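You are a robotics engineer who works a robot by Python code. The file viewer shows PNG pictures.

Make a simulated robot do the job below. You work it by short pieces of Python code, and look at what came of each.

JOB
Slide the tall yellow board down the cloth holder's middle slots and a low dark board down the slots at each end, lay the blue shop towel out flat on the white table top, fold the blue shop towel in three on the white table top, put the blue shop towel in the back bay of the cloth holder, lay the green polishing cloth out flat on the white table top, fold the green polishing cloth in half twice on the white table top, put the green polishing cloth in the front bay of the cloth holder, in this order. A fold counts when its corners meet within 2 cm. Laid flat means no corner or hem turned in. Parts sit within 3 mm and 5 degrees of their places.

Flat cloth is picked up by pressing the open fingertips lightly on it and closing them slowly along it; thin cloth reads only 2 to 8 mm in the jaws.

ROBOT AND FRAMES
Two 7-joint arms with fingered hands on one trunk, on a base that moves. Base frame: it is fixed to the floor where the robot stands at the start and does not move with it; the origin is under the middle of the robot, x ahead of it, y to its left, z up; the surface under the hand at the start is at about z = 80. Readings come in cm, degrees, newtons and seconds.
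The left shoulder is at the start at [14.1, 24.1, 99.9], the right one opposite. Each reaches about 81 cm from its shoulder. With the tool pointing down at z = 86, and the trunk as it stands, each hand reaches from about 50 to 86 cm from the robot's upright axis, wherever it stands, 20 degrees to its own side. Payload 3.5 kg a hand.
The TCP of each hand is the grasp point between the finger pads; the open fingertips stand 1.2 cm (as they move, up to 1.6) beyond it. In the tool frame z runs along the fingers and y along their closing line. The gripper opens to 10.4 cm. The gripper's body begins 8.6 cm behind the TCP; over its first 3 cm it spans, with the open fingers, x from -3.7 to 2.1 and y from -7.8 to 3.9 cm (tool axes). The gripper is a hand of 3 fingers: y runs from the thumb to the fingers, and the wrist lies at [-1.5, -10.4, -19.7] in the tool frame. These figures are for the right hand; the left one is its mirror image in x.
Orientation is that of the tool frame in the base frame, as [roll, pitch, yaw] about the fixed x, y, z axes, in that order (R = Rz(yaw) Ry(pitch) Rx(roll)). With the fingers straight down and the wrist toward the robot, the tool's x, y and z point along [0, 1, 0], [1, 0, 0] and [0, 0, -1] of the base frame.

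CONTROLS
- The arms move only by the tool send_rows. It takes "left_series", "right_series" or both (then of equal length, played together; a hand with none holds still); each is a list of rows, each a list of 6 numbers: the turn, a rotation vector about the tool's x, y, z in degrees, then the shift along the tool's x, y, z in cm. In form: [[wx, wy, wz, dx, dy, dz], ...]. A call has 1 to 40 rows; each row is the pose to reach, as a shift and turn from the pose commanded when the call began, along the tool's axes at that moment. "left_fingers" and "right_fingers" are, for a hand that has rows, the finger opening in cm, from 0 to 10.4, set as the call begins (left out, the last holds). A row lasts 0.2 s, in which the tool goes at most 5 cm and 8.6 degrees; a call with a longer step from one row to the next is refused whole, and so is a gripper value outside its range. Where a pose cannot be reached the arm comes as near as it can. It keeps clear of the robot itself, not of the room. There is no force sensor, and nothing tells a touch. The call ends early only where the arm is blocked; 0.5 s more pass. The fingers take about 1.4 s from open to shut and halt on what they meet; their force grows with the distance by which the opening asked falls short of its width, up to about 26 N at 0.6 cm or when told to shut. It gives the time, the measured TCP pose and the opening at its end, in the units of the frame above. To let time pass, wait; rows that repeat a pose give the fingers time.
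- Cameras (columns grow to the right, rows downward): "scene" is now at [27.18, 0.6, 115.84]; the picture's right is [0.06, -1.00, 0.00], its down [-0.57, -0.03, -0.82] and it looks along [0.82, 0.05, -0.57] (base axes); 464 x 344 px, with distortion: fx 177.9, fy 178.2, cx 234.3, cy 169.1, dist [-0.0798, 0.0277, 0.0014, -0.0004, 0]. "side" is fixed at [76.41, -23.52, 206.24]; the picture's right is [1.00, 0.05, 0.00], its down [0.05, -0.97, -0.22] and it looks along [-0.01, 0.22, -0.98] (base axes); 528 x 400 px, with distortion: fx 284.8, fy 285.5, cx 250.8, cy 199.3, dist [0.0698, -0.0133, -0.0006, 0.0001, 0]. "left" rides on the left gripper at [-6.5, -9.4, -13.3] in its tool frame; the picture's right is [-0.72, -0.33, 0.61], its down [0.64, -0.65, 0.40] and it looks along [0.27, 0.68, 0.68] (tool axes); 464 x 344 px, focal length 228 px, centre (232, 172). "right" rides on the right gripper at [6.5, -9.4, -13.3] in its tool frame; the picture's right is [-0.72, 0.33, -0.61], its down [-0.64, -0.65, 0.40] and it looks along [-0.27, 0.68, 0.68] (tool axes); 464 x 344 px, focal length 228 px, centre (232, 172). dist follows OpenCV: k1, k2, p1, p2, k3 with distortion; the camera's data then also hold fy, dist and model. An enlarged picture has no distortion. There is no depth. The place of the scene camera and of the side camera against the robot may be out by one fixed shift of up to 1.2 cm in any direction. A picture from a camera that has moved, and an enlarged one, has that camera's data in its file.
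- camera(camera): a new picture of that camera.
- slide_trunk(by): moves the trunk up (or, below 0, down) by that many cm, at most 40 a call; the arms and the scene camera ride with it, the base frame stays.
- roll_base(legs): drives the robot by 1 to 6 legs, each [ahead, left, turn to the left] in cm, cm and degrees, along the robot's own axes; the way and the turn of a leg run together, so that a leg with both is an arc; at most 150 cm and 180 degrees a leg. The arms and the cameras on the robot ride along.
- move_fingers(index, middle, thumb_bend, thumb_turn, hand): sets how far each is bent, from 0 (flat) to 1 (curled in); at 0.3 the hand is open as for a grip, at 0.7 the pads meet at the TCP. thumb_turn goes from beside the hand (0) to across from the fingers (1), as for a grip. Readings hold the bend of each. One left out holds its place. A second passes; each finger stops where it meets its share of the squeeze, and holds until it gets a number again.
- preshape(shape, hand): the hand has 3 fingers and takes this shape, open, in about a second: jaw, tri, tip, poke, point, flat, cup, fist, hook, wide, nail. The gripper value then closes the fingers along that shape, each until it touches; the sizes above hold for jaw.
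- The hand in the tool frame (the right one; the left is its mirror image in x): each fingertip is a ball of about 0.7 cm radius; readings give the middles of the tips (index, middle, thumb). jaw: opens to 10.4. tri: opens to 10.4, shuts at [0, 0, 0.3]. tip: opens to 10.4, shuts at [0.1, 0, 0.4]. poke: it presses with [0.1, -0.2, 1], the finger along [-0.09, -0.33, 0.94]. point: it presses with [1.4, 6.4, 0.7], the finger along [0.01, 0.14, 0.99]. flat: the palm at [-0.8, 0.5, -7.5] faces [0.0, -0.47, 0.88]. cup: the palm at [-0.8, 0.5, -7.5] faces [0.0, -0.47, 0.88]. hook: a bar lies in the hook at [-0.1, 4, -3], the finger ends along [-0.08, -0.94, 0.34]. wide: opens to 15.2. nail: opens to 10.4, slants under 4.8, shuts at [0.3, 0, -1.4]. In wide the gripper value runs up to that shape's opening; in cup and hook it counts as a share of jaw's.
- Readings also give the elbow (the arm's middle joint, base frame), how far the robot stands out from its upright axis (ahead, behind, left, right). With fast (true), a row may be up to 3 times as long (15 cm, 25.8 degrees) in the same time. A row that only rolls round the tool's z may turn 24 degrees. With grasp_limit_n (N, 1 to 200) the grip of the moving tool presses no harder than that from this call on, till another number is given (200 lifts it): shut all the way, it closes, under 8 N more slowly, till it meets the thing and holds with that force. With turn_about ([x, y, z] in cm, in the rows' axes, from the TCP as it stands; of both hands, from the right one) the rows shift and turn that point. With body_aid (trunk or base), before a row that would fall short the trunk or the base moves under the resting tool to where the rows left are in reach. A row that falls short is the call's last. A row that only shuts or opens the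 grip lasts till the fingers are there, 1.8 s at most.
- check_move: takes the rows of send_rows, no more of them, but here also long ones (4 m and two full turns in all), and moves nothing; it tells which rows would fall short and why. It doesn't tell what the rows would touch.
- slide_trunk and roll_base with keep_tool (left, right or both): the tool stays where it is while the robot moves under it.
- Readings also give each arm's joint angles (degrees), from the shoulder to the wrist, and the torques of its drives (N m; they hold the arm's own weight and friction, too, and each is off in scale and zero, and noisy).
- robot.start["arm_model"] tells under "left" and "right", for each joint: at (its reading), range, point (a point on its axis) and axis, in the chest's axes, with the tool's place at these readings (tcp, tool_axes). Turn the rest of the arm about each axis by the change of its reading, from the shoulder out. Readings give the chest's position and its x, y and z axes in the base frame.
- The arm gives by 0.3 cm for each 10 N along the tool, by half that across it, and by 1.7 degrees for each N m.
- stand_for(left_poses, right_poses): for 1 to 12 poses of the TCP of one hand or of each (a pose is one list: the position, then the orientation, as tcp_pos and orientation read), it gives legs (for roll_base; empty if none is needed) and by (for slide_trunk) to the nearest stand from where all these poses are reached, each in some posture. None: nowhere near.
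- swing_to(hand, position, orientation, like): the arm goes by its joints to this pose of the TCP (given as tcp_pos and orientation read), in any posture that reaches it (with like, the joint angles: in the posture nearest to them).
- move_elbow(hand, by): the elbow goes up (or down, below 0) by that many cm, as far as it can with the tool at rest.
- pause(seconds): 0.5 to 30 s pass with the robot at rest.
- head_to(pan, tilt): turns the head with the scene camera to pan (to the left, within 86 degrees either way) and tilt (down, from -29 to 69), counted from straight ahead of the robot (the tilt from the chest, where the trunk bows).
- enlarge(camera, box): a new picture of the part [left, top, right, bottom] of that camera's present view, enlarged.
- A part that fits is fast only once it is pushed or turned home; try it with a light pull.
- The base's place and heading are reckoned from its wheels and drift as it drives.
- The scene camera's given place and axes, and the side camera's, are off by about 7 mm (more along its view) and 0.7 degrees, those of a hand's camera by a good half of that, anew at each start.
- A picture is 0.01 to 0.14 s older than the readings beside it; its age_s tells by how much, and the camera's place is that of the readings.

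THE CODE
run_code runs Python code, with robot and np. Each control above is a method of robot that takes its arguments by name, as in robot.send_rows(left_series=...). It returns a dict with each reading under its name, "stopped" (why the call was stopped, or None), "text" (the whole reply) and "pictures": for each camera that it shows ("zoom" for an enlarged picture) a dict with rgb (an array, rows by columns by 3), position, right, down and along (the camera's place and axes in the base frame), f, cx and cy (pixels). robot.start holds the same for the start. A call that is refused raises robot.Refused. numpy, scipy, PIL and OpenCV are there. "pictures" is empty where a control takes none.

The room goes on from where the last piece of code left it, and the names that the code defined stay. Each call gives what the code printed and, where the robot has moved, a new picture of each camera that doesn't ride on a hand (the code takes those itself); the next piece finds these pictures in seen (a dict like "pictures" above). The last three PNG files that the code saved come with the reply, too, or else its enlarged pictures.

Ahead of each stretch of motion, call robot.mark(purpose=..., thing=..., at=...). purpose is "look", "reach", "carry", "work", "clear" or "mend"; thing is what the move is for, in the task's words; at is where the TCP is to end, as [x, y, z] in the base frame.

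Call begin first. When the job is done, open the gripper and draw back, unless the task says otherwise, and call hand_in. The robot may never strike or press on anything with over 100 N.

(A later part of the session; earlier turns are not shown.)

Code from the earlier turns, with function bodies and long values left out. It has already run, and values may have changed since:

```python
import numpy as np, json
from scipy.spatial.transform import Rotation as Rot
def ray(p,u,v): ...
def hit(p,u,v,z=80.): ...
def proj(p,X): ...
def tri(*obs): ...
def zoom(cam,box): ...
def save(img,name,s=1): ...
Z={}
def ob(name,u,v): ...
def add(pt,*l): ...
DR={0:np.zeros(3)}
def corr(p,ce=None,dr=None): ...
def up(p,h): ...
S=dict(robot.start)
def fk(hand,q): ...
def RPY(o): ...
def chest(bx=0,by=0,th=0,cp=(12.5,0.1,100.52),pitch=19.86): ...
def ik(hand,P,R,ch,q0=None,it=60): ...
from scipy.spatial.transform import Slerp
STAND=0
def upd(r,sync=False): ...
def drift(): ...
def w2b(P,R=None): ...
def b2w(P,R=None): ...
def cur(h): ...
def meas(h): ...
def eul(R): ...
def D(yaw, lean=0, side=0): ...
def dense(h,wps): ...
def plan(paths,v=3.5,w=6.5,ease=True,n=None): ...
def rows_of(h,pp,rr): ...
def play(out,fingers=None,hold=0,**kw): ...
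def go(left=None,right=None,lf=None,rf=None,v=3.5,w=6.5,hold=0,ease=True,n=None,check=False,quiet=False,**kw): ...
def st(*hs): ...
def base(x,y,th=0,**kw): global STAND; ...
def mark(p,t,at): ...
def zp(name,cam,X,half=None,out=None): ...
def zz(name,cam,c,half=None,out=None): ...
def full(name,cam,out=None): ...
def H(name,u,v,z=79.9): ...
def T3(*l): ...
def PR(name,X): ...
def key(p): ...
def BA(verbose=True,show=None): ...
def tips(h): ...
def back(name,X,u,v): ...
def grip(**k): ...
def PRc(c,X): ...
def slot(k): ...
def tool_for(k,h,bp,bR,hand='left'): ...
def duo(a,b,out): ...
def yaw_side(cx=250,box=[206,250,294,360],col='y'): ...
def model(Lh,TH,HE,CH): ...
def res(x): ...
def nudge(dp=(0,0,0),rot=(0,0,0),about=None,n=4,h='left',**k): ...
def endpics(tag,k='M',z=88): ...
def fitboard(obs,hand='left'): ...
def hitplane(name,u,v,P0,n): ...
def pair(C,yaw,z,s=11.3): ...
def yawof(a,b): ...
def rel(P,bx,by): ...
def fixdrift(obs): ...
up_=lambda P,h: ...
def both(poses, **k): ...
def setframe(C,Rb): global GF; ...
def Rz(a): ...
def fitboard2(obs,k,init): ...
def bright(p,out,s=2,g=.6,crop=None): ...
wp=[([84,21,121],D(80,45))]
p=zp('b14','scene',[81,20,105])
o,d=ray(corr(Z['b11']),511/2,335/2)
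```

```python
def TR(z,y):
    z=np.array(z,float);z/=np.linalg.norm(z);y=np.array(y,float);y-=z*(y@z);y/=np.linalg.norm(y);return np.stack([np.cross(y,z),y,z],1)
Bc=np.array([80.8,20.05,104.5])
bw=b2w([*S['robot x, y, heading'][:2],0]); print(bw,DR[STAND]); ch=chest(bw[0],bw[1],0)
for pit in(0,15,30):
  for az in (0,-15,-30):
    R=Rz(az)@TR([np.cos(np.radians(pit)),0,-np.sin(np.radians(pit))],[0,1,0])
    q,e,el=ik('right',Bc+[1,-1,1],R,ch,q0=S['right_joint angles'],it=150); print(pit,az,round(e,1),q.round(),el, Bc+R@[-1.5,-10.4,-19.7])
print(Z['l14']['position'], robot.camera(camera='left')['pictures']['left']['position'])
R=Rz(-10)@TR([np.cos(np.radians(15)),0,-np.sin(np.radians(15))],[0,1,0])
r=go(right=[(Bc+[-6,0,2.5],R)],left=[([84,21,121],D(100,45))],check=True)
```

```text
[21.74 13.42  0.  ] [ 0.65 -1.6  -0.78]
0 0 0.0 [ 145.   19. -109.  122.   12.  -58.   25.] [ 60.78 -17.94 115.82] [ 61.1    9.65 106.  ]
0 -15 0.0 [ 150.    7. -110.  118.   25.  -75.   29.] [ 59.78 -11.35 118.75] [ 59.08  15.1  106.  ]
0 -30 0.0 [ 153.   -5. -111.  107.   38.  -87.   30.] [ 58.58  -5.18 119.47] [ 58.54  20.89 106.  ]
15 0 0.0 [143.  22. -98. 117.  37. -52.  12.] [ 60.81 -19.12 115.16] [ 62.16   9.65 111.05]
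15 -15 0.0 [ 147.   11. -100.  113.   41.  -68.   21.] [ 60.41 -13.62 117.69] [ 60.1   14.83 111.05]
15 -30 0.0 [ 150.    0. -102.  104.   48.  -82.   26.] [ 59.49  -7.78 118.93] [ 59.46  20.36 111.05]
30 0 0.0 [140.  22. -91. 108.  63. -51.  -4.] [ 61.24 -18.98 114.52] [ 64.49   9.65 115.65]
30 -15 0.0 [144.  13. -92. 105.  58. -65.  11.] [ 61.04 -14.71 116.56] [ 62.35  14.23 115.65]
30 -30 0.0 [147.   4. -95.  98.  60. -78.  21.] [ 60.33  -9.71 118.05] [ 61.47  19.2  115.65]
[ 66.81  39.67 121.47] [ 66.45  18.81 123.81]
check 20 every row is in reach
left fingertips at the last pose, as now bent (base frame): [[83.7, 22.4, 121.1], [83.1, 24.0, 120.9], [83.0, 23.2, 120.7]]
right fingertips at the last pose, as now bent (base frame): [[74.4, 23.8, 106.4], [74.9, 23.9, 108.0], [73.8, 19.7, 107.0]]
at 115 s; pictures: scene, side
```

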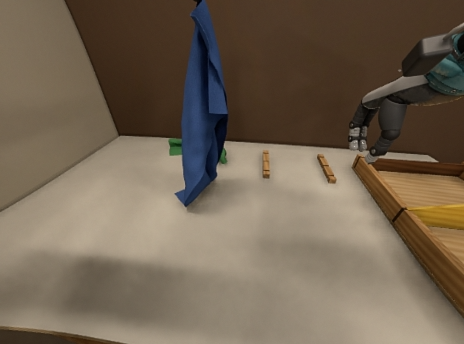

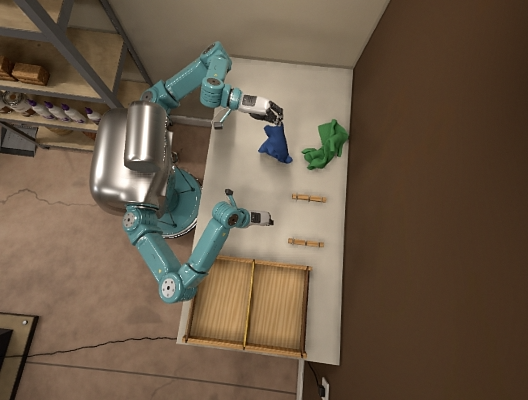

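```python
RB1=Rz(-5)@TR([np.cos(np.radians(5)),0,-np.sin(np.radians(5))],[0,1,0])
R0_=cur('right')[1]; Rm=Slerp([0,1],Rot.from_matrix([R0_,RB1]))(.55).as_matrix()
mark('reach','blue shop towel',Bc)
go(right=[([75,4,103],Rm),([76,18.7,106],RB1)],left=[([84,21,121],D(91,45)),([84,21,121],D(100,45))],rf=3.8)
p=zp('b15','side',[82,20,103]); bright(p,'a.png',g=.5)
p=full('r12','right'); bright(p,'b.png')
p=zp('l15','left',[81,19,105],half=70); bright(p,'c.png')
```

```text
left t 119.8 [ 84.01  20.88 121.11] [135.     0.2   99.92] err [ 0.01 -0.12  0.11] [-0.2  -0.03 -0.08] w 0.0 q [ 139   17  -69   97   37 -104   69] elb [ 60.  46. 115.]
right t 119.8 [ 76.04  18.82 106.15] [-178.5    85.2   176.22] err [0.04 0.12 0.15] [-0.14 -0.19 -0.28] w 3.67 q [ 149   15 -102  129   28  -71   25] elb [ 59. -14. 119.]
at 120 s; pictures: scene, side, a.png, b.png, c.png
```

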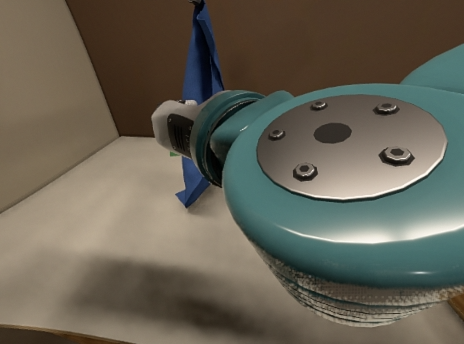

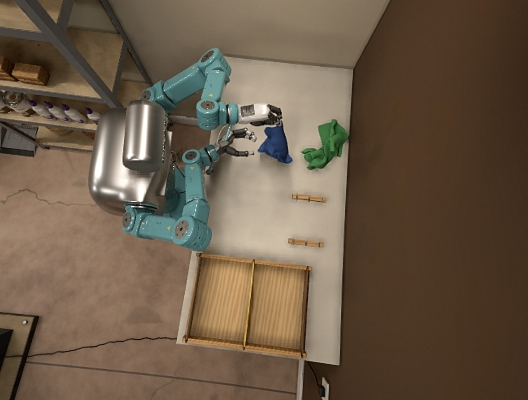

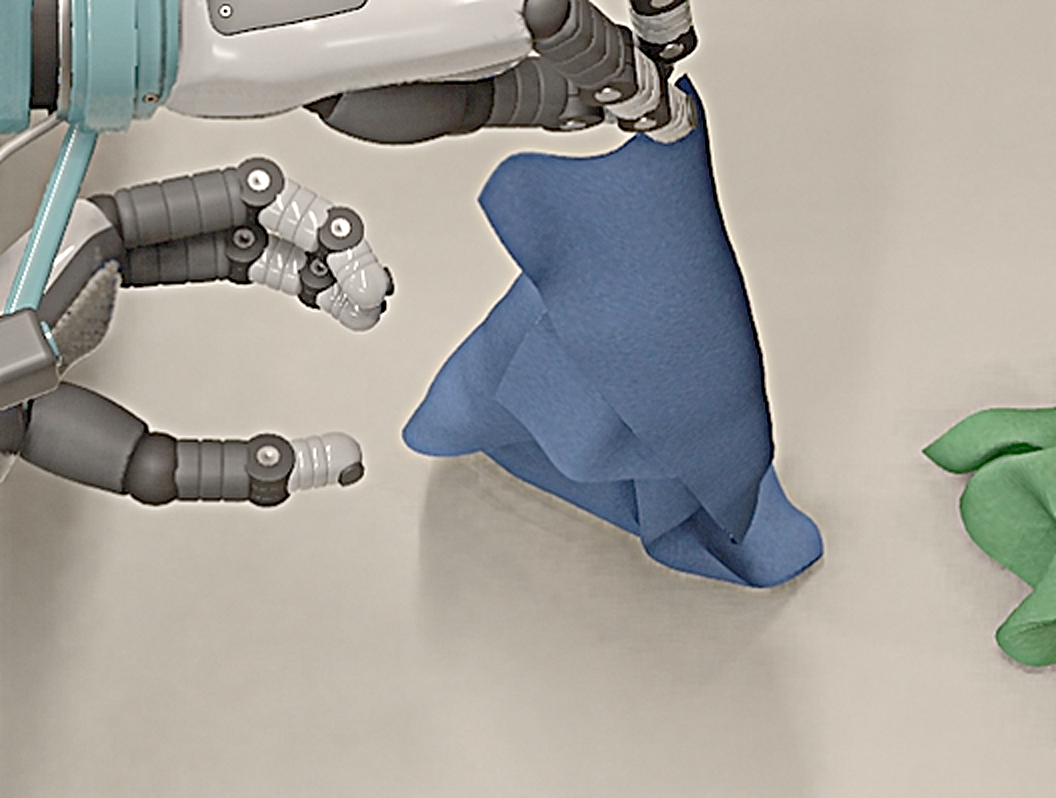

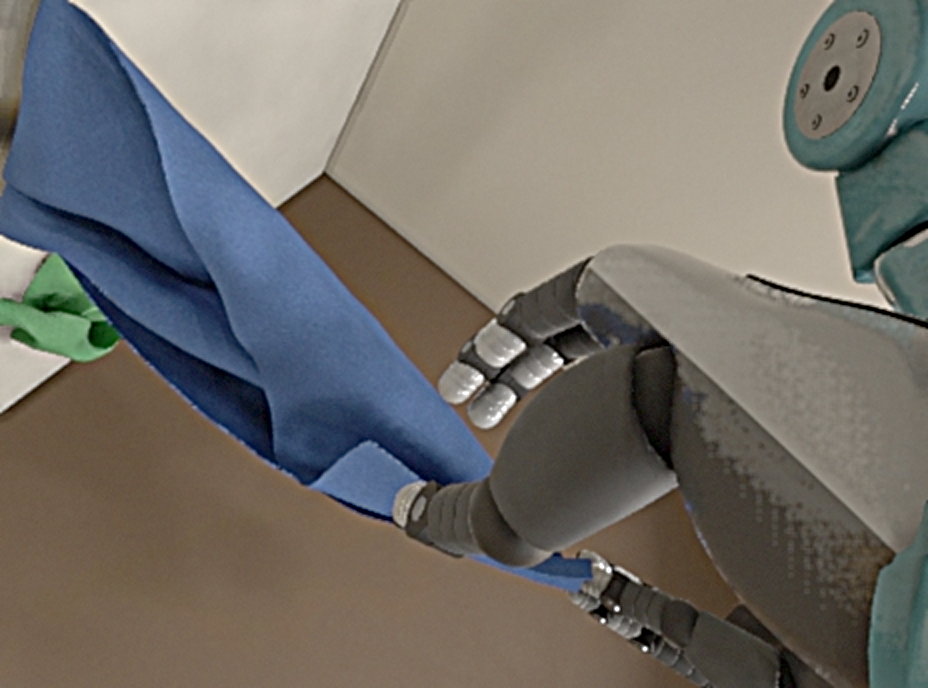

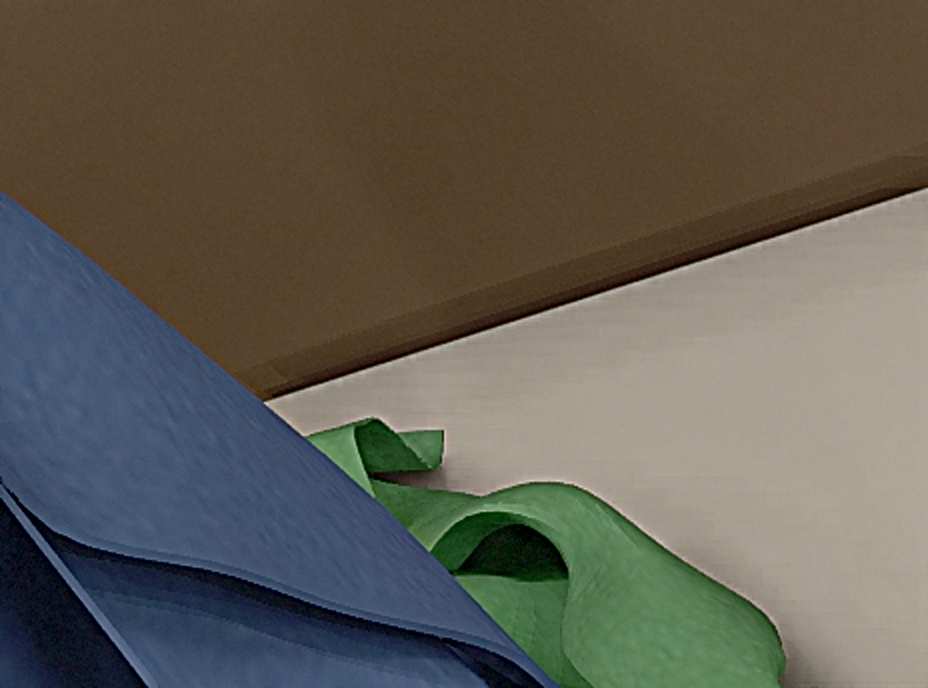

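```python
Bc,e=T3(('b15',497,398),('r12',372,440)); F,e2=T3(('b15',575,478),('r12',313,487)); print(Bc,e,F,e2)
G=Bc+(F-Bc)/np.linalg.norm(F-Bc)*1.7+[0,0,1.6]; print(G)
go(right=[(G+[-2,.3,0],RB1),(G,RB1)],v=1.5)
p=full('r13','right'); bright(p,'a.png')
grip(right=0,lim=18)
p=zp('r14','right',G,half=60); bright(p,'b.png')
p=zp('b16','side',G); bright(p,'c.png')
```

```text
[ 81.    19.06 104.51] [0.16679924722753114, 0.16679924722753217] [ 83.58  16.71 103.8 ] [0.23713879087837897, 0.23713879087839207]
[ 82.23  17.94 105.77]
right t 121.7 [ 82.25  17.98 105.91] [-179.7    85.1   175.02] err [0.02 0.03 0.14] [-0.03 -0.1  -0.28] w 3.67 q [ 145   18 -106  120   23  -61   22] elb [ 60. -16. 117.]
grip {'right': (0.0, [[0.76, 0.5, 0.57], [-1.14, 0.27, 0.59], [-0.16, -0.69, 0.46]])}
at 125 s; pictures: scene, side, a.png, b.png, c.png
```

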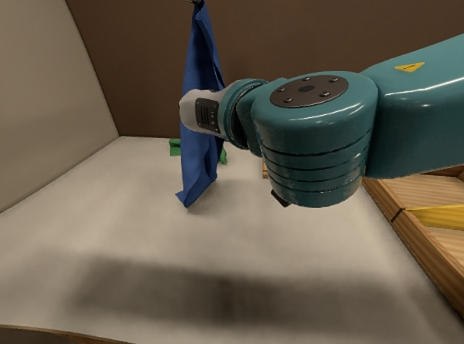

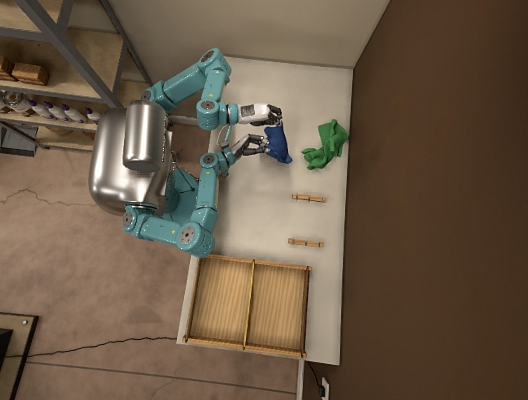

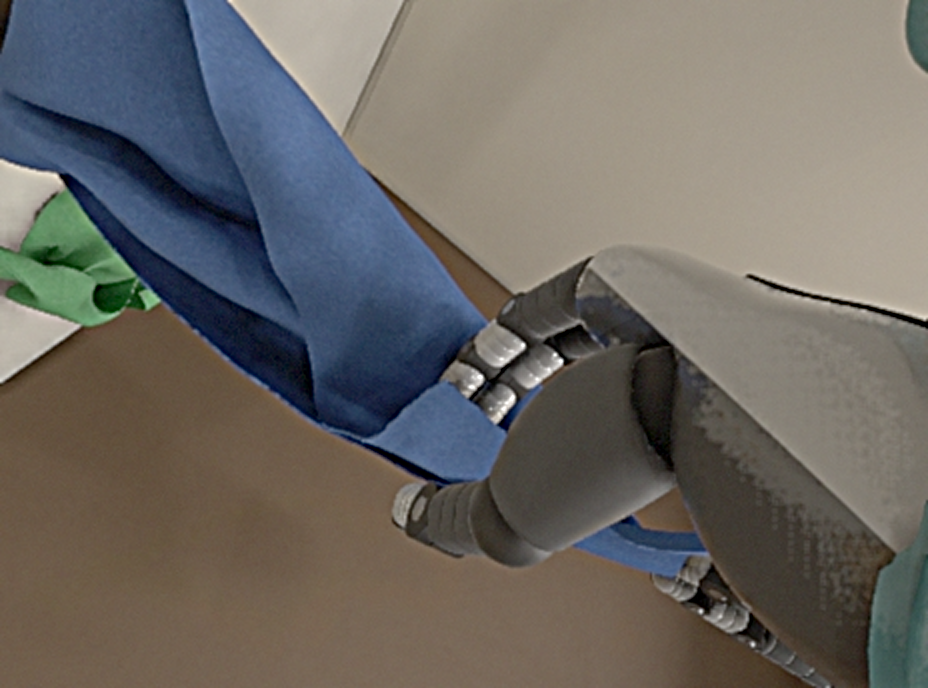

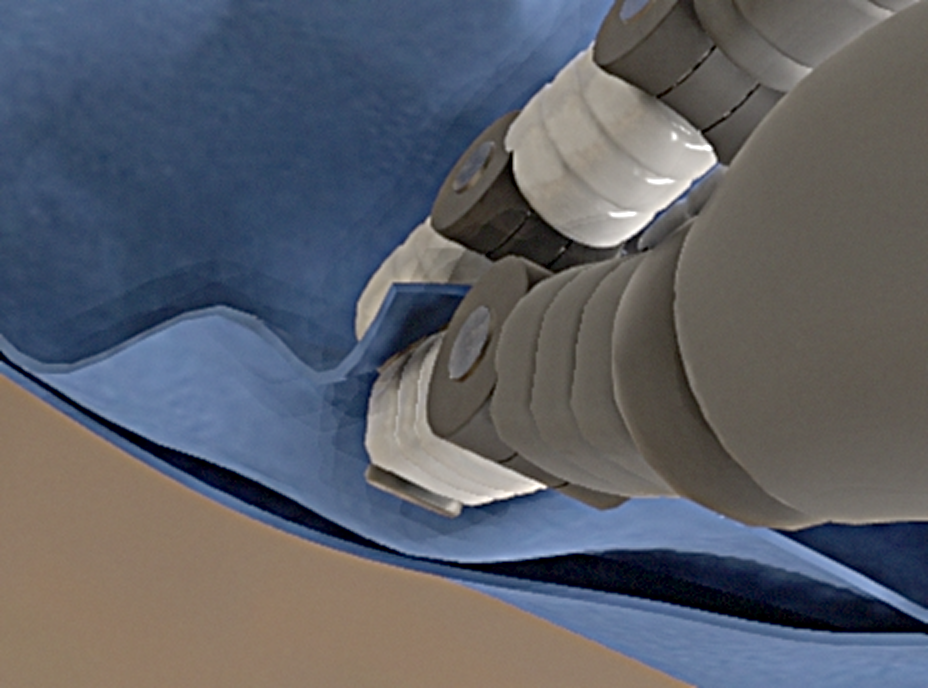

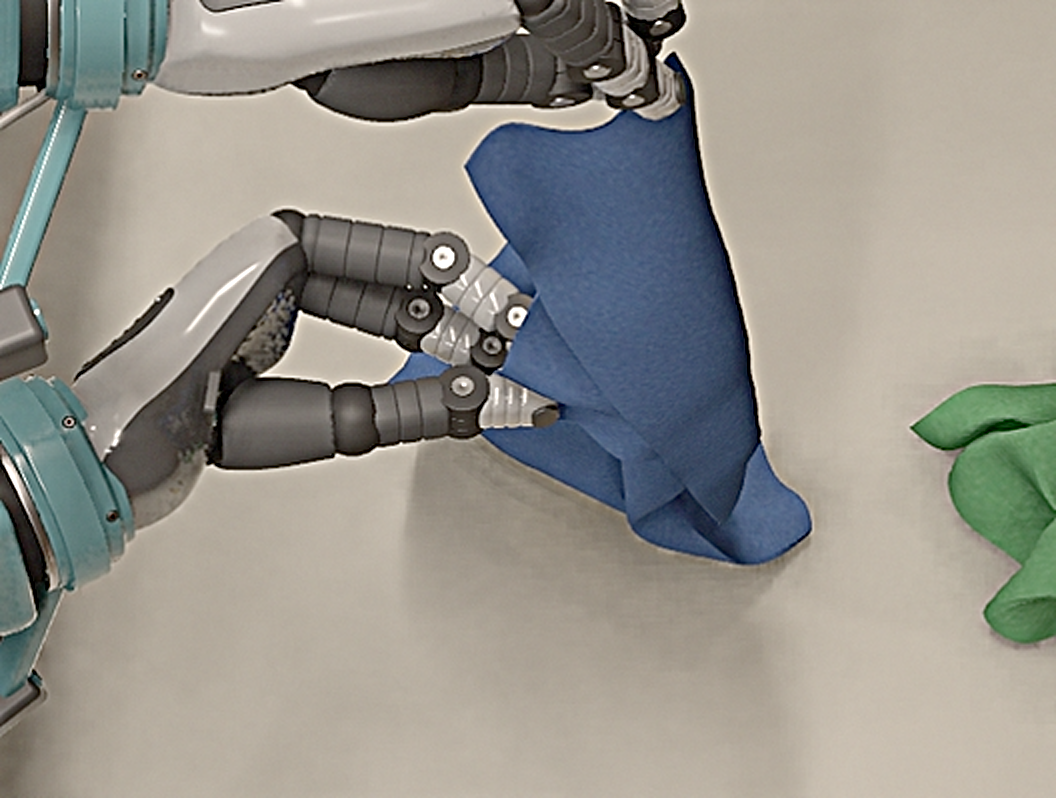

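```python
p=zp('b17','scene',[82,25,83]); bright(p,'a.png')
p=zp('r15','right',[82,25,84],half=70); bright(p,'b.png')
print(H('b17',300,450,80.3))
```

```text
[81.27 28.92 80.3 ]
at 125 s; pictures: a.png, b.png
```

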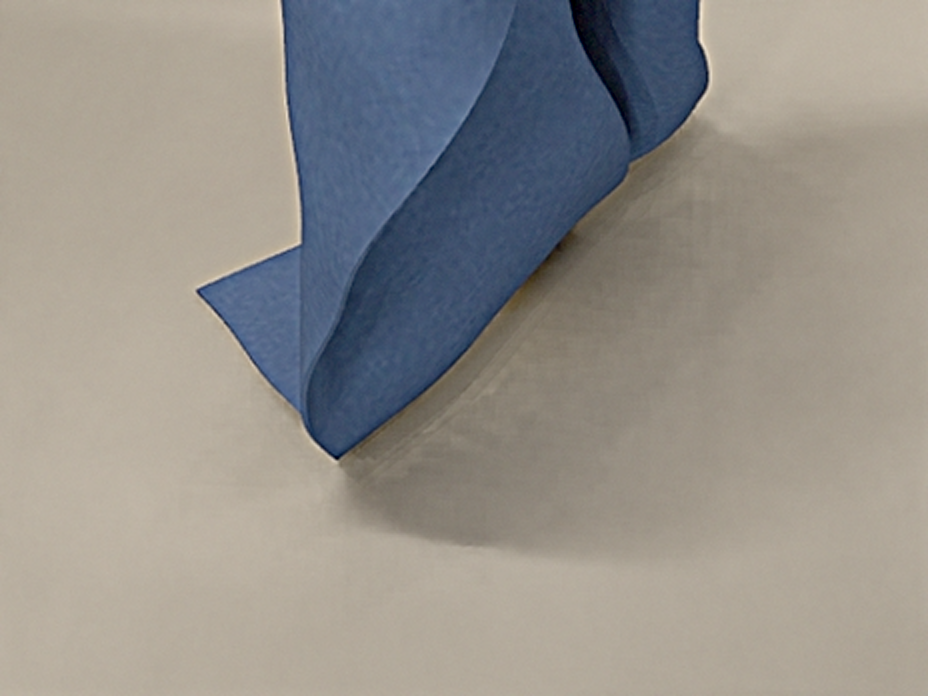

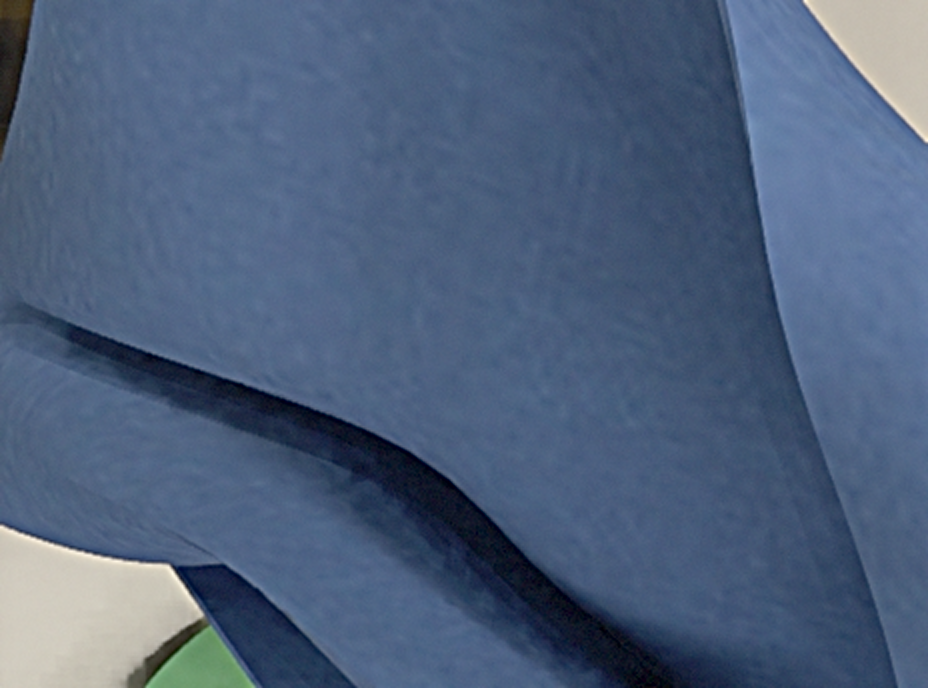

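```python
def DR_(yaw=90,lean=0,roll=0):
    # roll>0 tips the fingers toward tool +x (to the left at yaw 90)
    return D(yaw,lean)@RPY([0,roll,0])
Rf=DR_(90,20,35); print(Rf)
R0_=cur('right')[1]; sl=Slerp([0,1],Rot.from_matrix([R0_,Rf]))
wr=[([80,13,107],sl(.25).as_matrix()),([79,7,109],sl(.6).as_matrix()),([78,1,111],Rf)]
wl=[([84,21,117],D(97,42)),([84,18,113],D(94,36)),([84,13.5,108],D(90,30))]
for a_,b_ in zip(wr,wl): print(np.linalg.norm(np.array(a_[0])-b_[0]))
r=go(left=wl,right=wr,check=True)
if 'every row' in r['text']:
    mark('work','blue shop towel',wr[-1][0])
    go(left=wl,right=wr)
    p=zp('b18','scene',[82,12,97],half=110); bright(p,'a.png')
    p=zp('b19','side',[82,16,97],half=70); bright(p,'b.png')
```

```text
[[-0.2   0.94  0.28]
 [ 0.82 -0.    0.57]
 [ 0.54  0.34 -0.77]]
13.416407864998739
12.727922061357855
14.186260959111108
check 24 every row is in reach
left fingertips at the last pose, as now bent (base frame): [[83.7, 14.8, 107.9], [83.3, 16.5, 107.8], [83.1, 15.7, 107.7]]
right fingertips at the last pose, as now bent (base frame): [[77.8, 3.5, 111.1], [77.9, 2.0, 110.0], [77.2, 3.0, 110.5]]
left t 130.3 [ 84.02  13.52 107.97] [150.2    0.2   90.22] err [ 0.02  0.02 -0.03] [-0.2   0.2   0.22] w 0.0 q [ 127   12  -71  100   43 -101   75] elb [ 63.  43. 110.]
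right t 130.3 [ 78.07   1.07 110.99] [155.8  -32.6  103.62] err [ 0.07  0.07 -0.01] [ 0.03 -0.2   0.02] w 0.0 q [134  56 -73 119  79 -63  79] elb [ 53. -33. 109.]
at 134 s; pictures: scene, side, a.png, b.png
```

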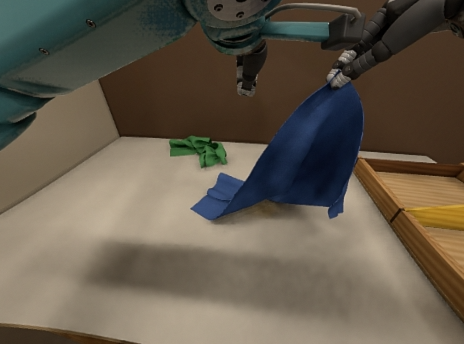

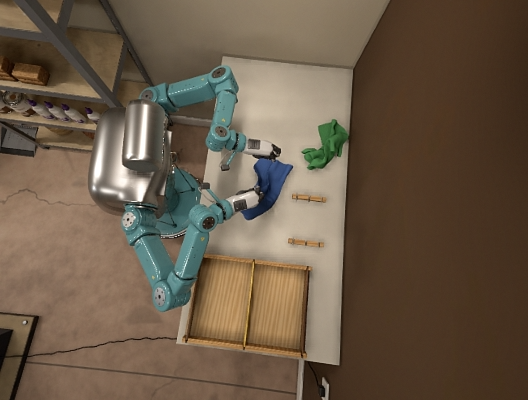

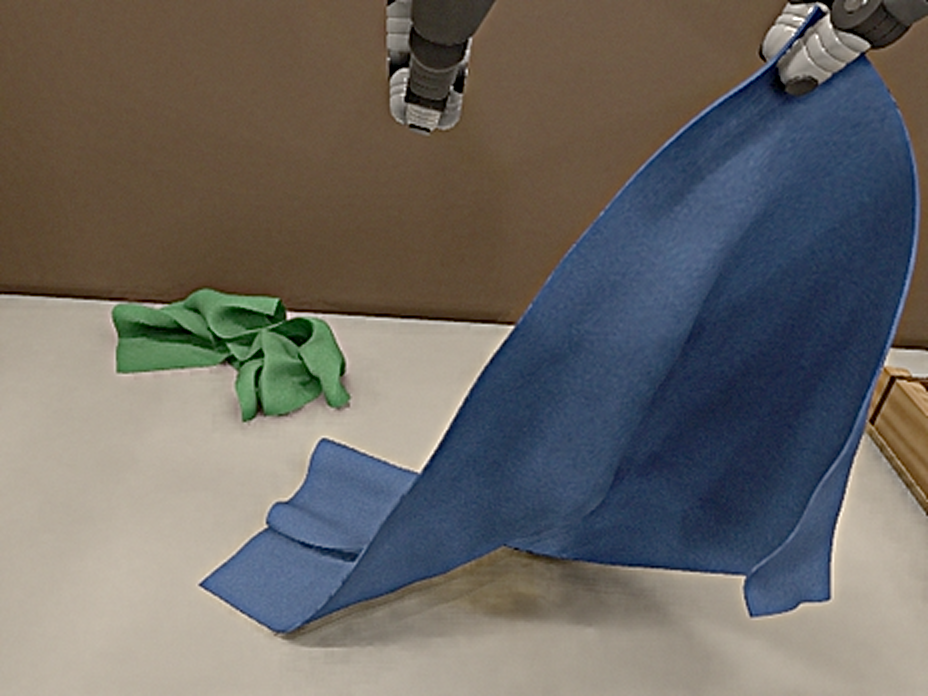

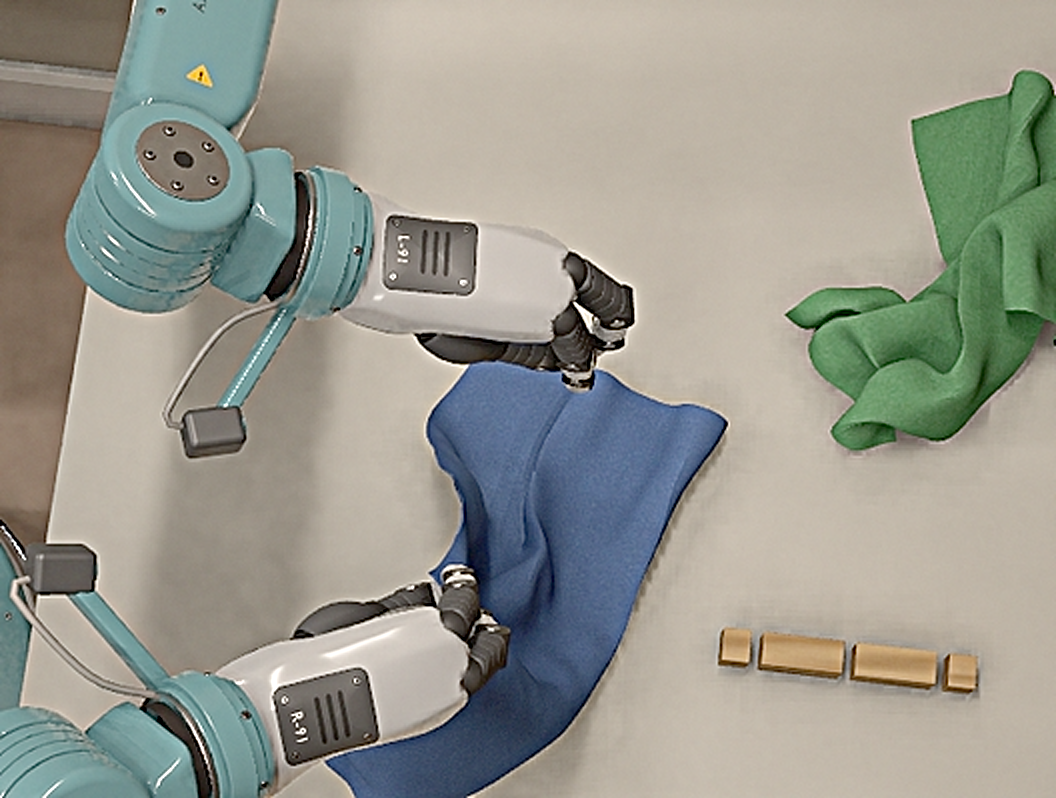

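```python
for u,v in[(200,585),(285,633),(268,525),(323,440)]: print(H('b18',u,v,80.3))
print(H('b19',470,365,80.3),H('b19',428,425,80.5),H('b19',728,422,80.3))
p=zp('b20','scene',[80,22,81]); bright(p,'a.png')
print(T3(('b18',750,612),('b19',328,762)))
```

```text
[81.01 27.06 80.3 ]
[77.65 21.08 80.3 ]
[86.72 23.79 80.3 ]
[96.87 21.21 80.3 ]
[79.17 23.89 80.3 ] [76.77 19.81 80.5 ] [95.08 20.99 80.3 ]
(array([72.72, -2.2 , 88.92]), [0.8173488411775187, 0.817348841177518])
at 136 s; pictures: a.png
```

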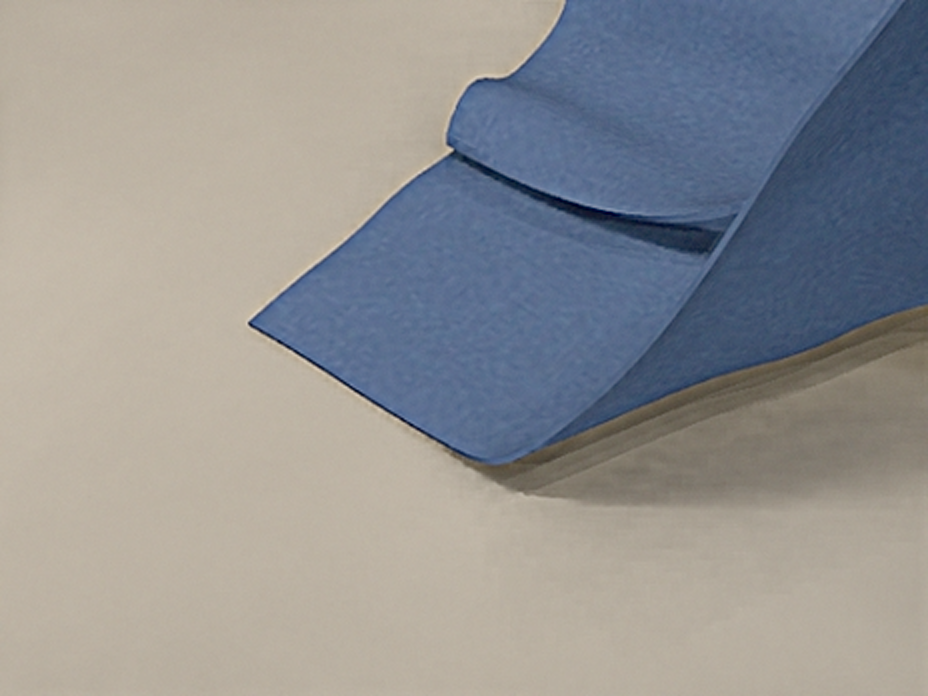

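```python
C=H('b20',249,323,80.3); e3=H('b20',440,437,80.3)-C; e4=H('b20',400,190,80.3)-C; e3/=np.linalg.norm(e3); e4/=np.linalg.norm(e4); print(C,e3,e4)
yaw=np.degrees(np.arctan2(-e3[1],-e3[0])); n_=np.array([np.sin(np.radians(yaw)),-np.cos(np.radians(yaw)),0])
G=C+e3*2.2+n_*3.3; G[2]=81.3; print(G,yaw)
mark('reach','blue shop towel',G)
wp=[([84,22,98],D(75,12)),(up_(G,5),D(yaw)),(G,D(yaw))]
go(left=wp,lf=4.2,v=3)
p=full('l16','left'); bright(p,'a.png')
grip(left=0,lim=7); st('left')
p=zp('l17','left',G,half=60); bright(p,'b.png');p=zp('b21','scene',G); bright(p,'c.png')
```

```text
[81.01 27.14 80.3 ] [-0.51 -0.86  0.  ] [ 0.87 -0.5   0.  ]
[82.73 23.57 81.3 ] 59.38854543217076
left t 140.0 [82.73 23.29 81.29] [179.9   -0.1   59.22] err [-0.01 -0.28 -0.01] [ 0.03 -0.14 -0.17] w 4.03 q [ 98  38 -73 107  62 -72  37] elb [60. 55. 96.]
grip {'left': (2.3, [[-0.56, 1.91, 0.46], [1.08, 1.95, 0.4], [-0.05, -2.0, 0.33]])}
left t 140.9 [82.71 23.29 81.32] [180.     0.    59.22] err [-0.03 -0.27  0.02] [-0.    0.   -0.17] w 2.3 q [ 98  38 -73 107  62 -72  37] elb [60. 55. 96.]
at 143 s; pictures: scene, side, a.png, b.png, c.png
```

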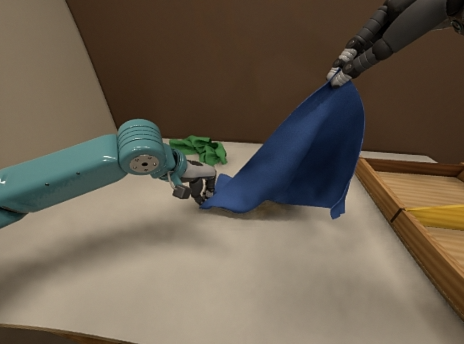

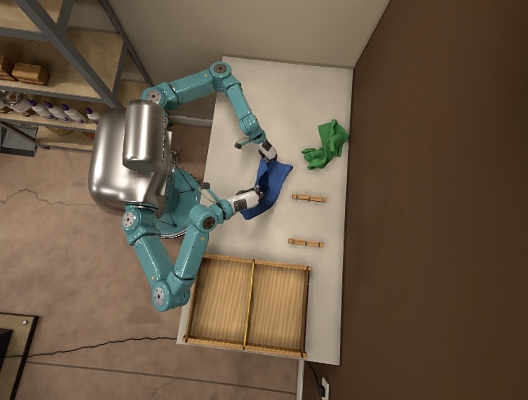

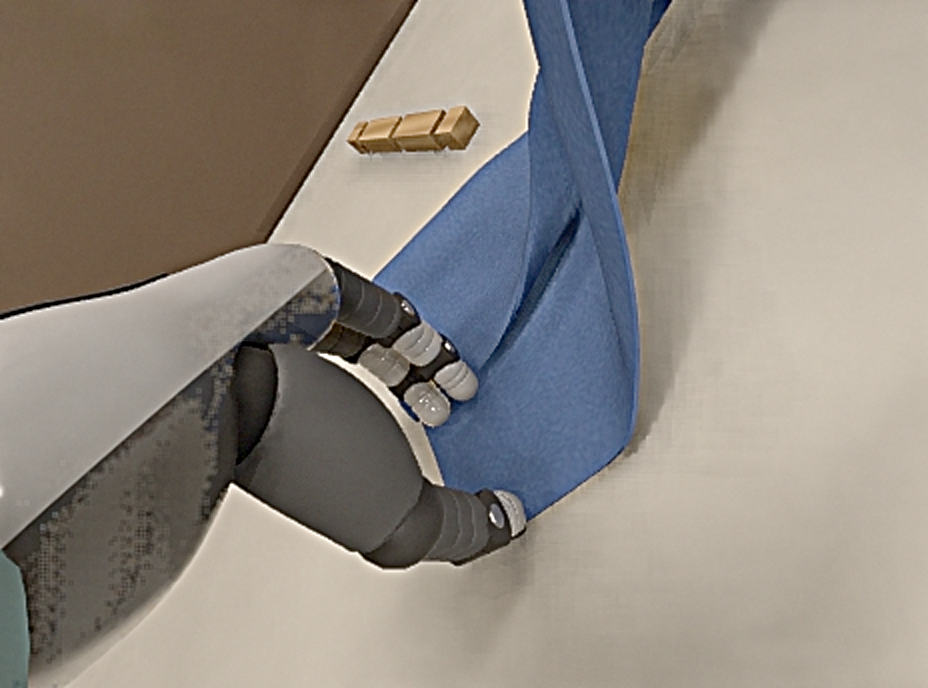

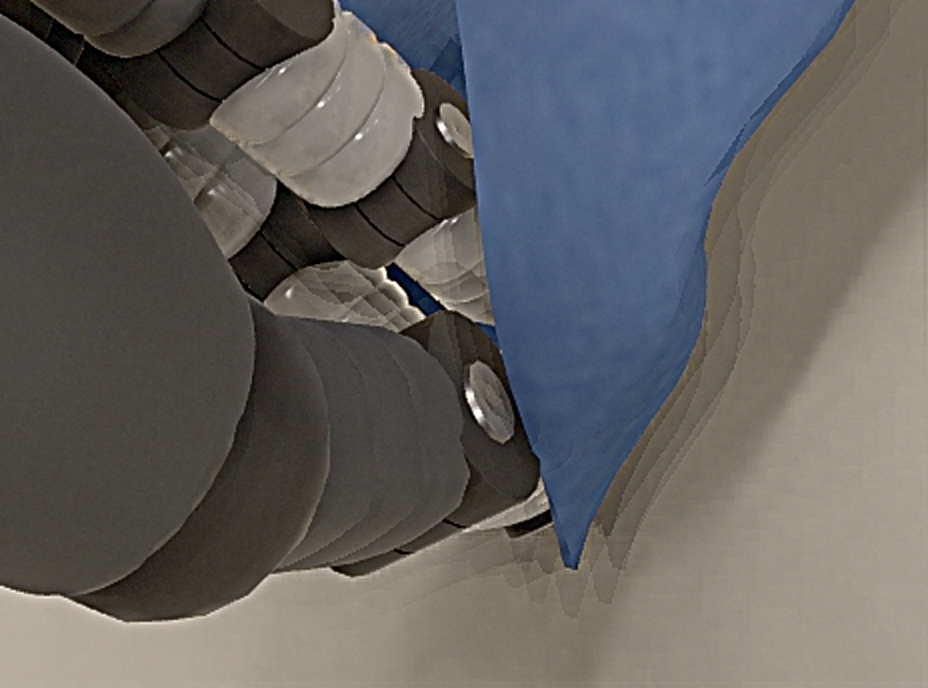

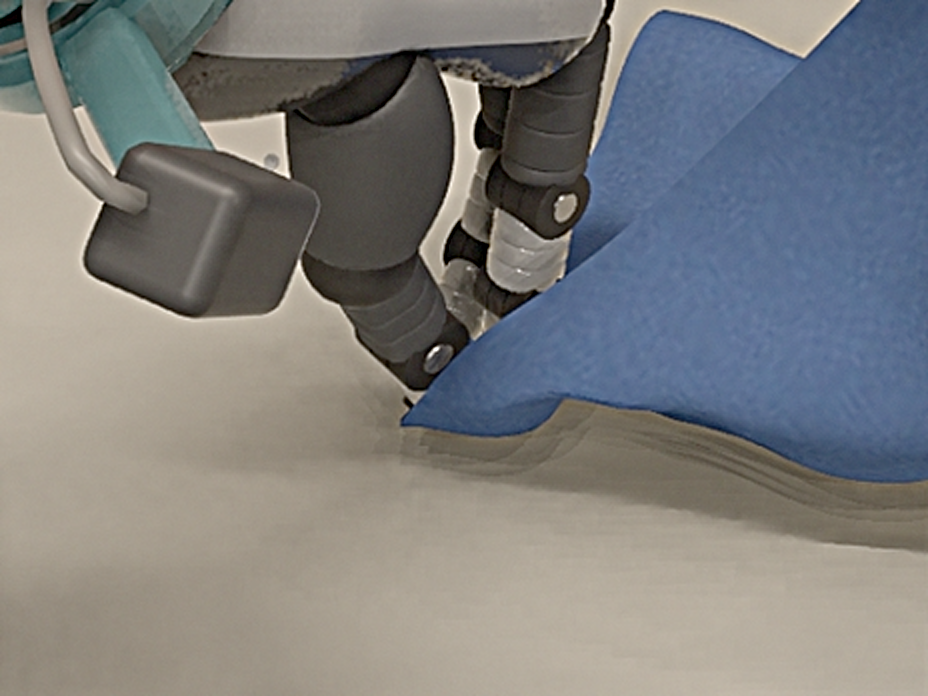

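```python
r=robot.camera(camera='left'); print(r['text'][:400])
p=full('l18','left'); bright(p,'a.png')
p=zp('b22','side',G); bright(p,'b.png')
p=zp('b23','scene',[80,12,88],half=90); bright(p,'c.png')
print(T3(('b21',402,425),('l17',570,568)))
```

```text
taken
(array([80.71, 24.72, 80.87]), [0.05249527288983158, 0.0524952728898431])
at 143 s; pictures: a.png, b.png, c.png
```

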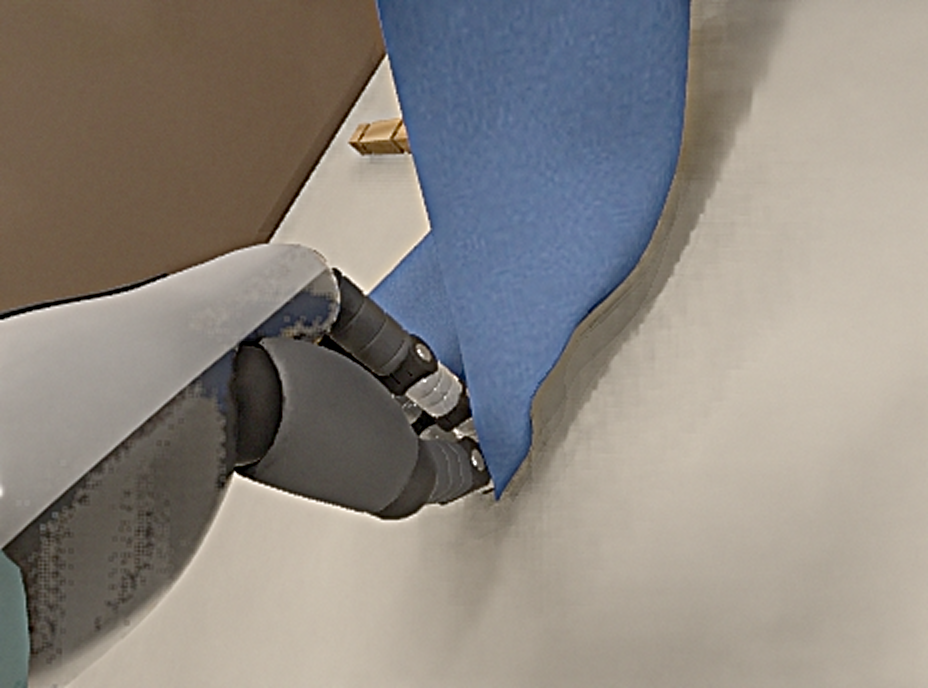

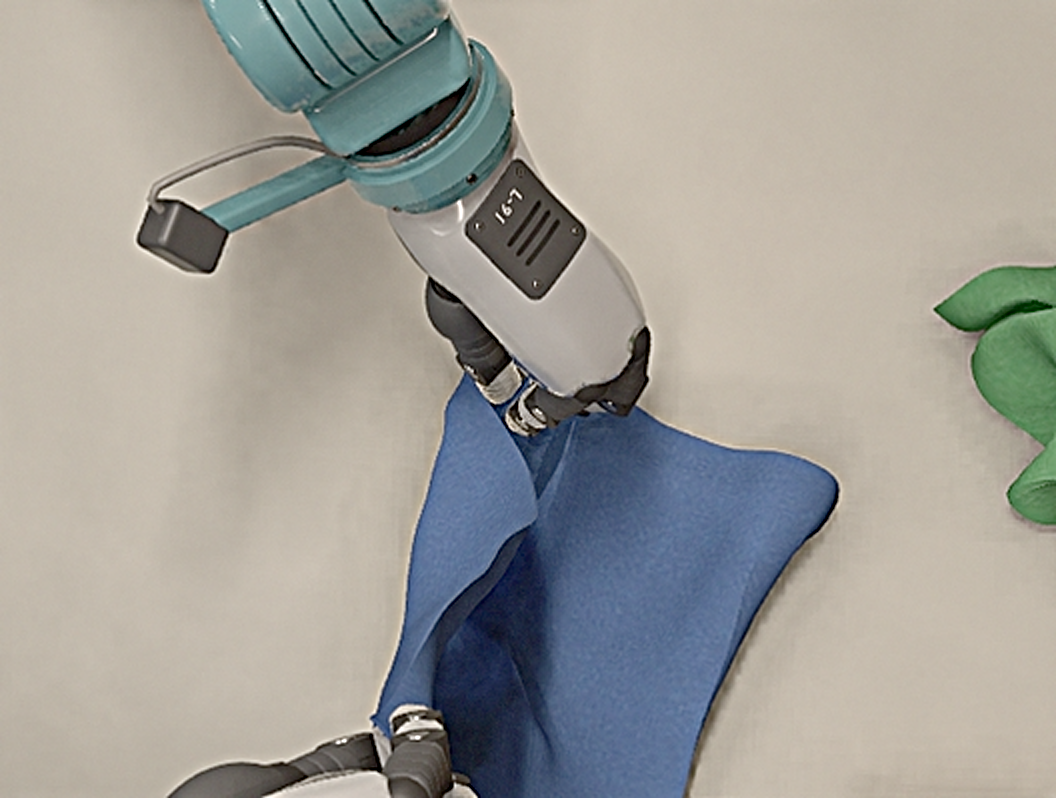

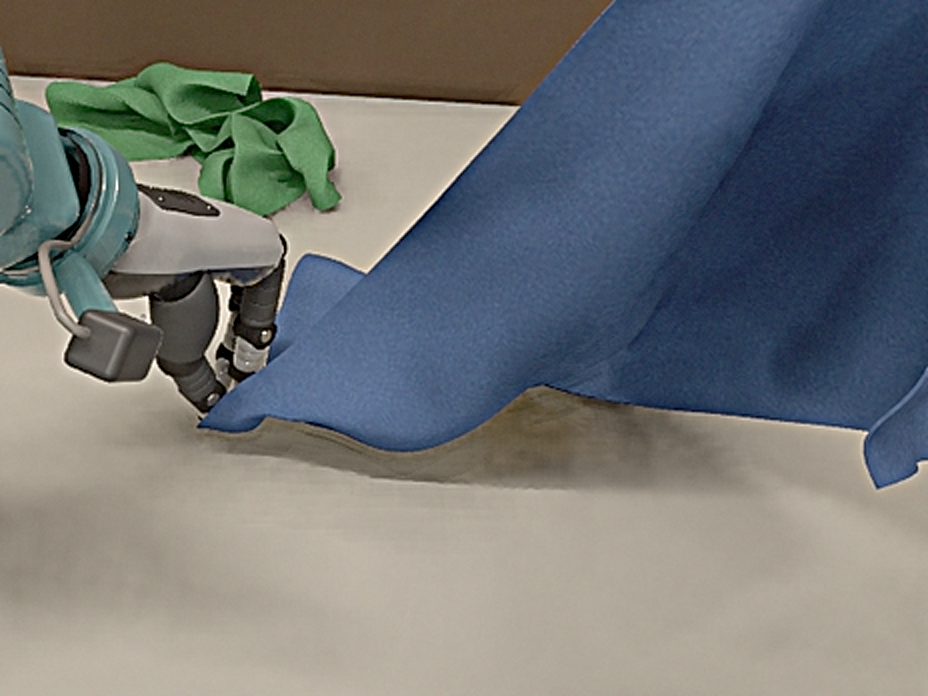

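```python
mark('work','blue shop towel',[80,31,108])
p0=cur('left')[0]
go(left=[(up_(p0,1.5),D(yaw)),([82.3,25,90],D(66,3))],right=[([78,1,110.5],Rf),([78,0,109],Rf)],v=2,grasp_limit_n=22)
print(S['left_fingertips'])
p=full('l19','left'); bright(p,'a.png')
p=zp('b24','scene',[80,14,92],half=100); bright(p,'c.png')
```

```text
left t 144.8 [82.47 24.93 90.09] [177.1    0.    66.22] err [ 0.17 -0.07  0.09] [0.04 0.09 0.22] w 0.0 q [107  40 -68 110  66 -81  44] elb [ 60.  56. 100.]
right t 144.8 [ 78.04   0.19 109.03] [155.7  -32.5  103.72] err [0.04 0.19 0.03] [-0.04 -0.31  0.06] w 0.0 q [133  59 -75 121  78 -60  79] elb [ 52. -34. 108.]
[[-0.6, 0.5, 0.43], [1.07, 0.3, 0.46], [0.08, -0.78, 0.38]]
at 146 s; pictures: scene, side, a.png, c.png
```

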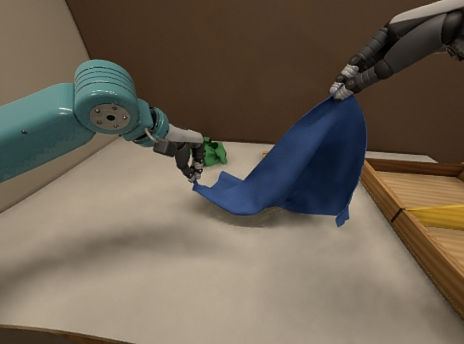

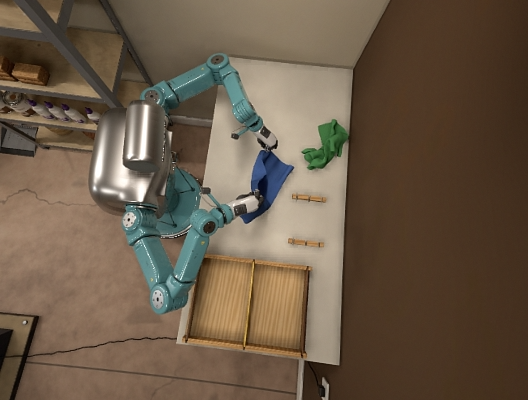

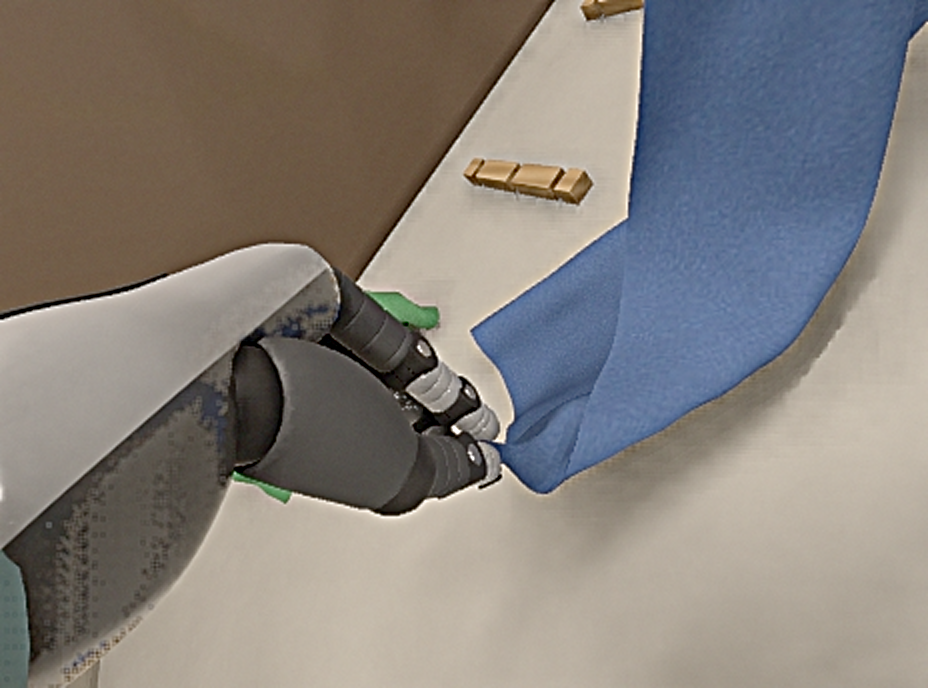

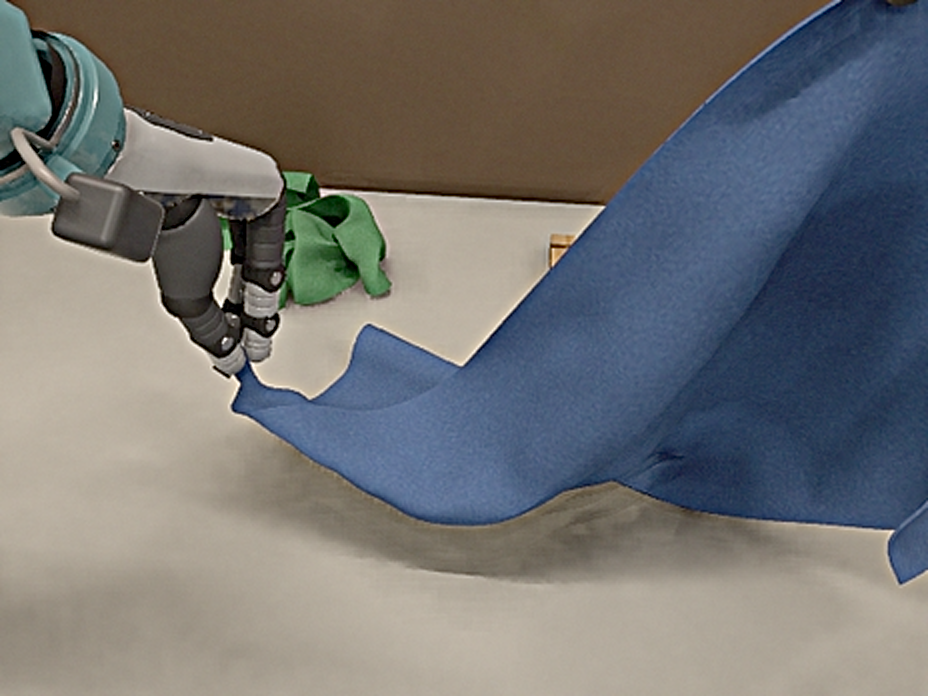

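```python
go(left=[([82,28,100],D(76,10)),([81,32,110],DR_(85,20,-15))],right=[([79,-1,109],Rf),([81,-3,110],Rf)],v=2.2)
p=full('l20','left'); bright(p,'a.png')
p=zp('b25','scene',[81,14,98],half=140); bright(p,'b.png')
p=zp('b26','side',[81,14,98],half=80); bright(p,'c.png')
```

```text
left t 149.2 [ 81.08  31.94 110.08] [159.3   13.8   79.52] err [ 0.08 -0.06  0.08] [ 0.26 -0.1  -0.23] w 0.0 q [120  50 -52 110  73 -86  55] elb [ 55.  60. 105.]
right t 149.2 [ 80.88  -2.84 110.04] [155.8  -32.6  103.72] err [-0.12  0.16  0.04] [ 0.03 -0.2   0.12] w 0.0 q [132  60 -75 113  83 -58  69] elb [ 52. -34. 107.]
at 151 s; pictures: scene, side, a.png, b.png, c.png
```

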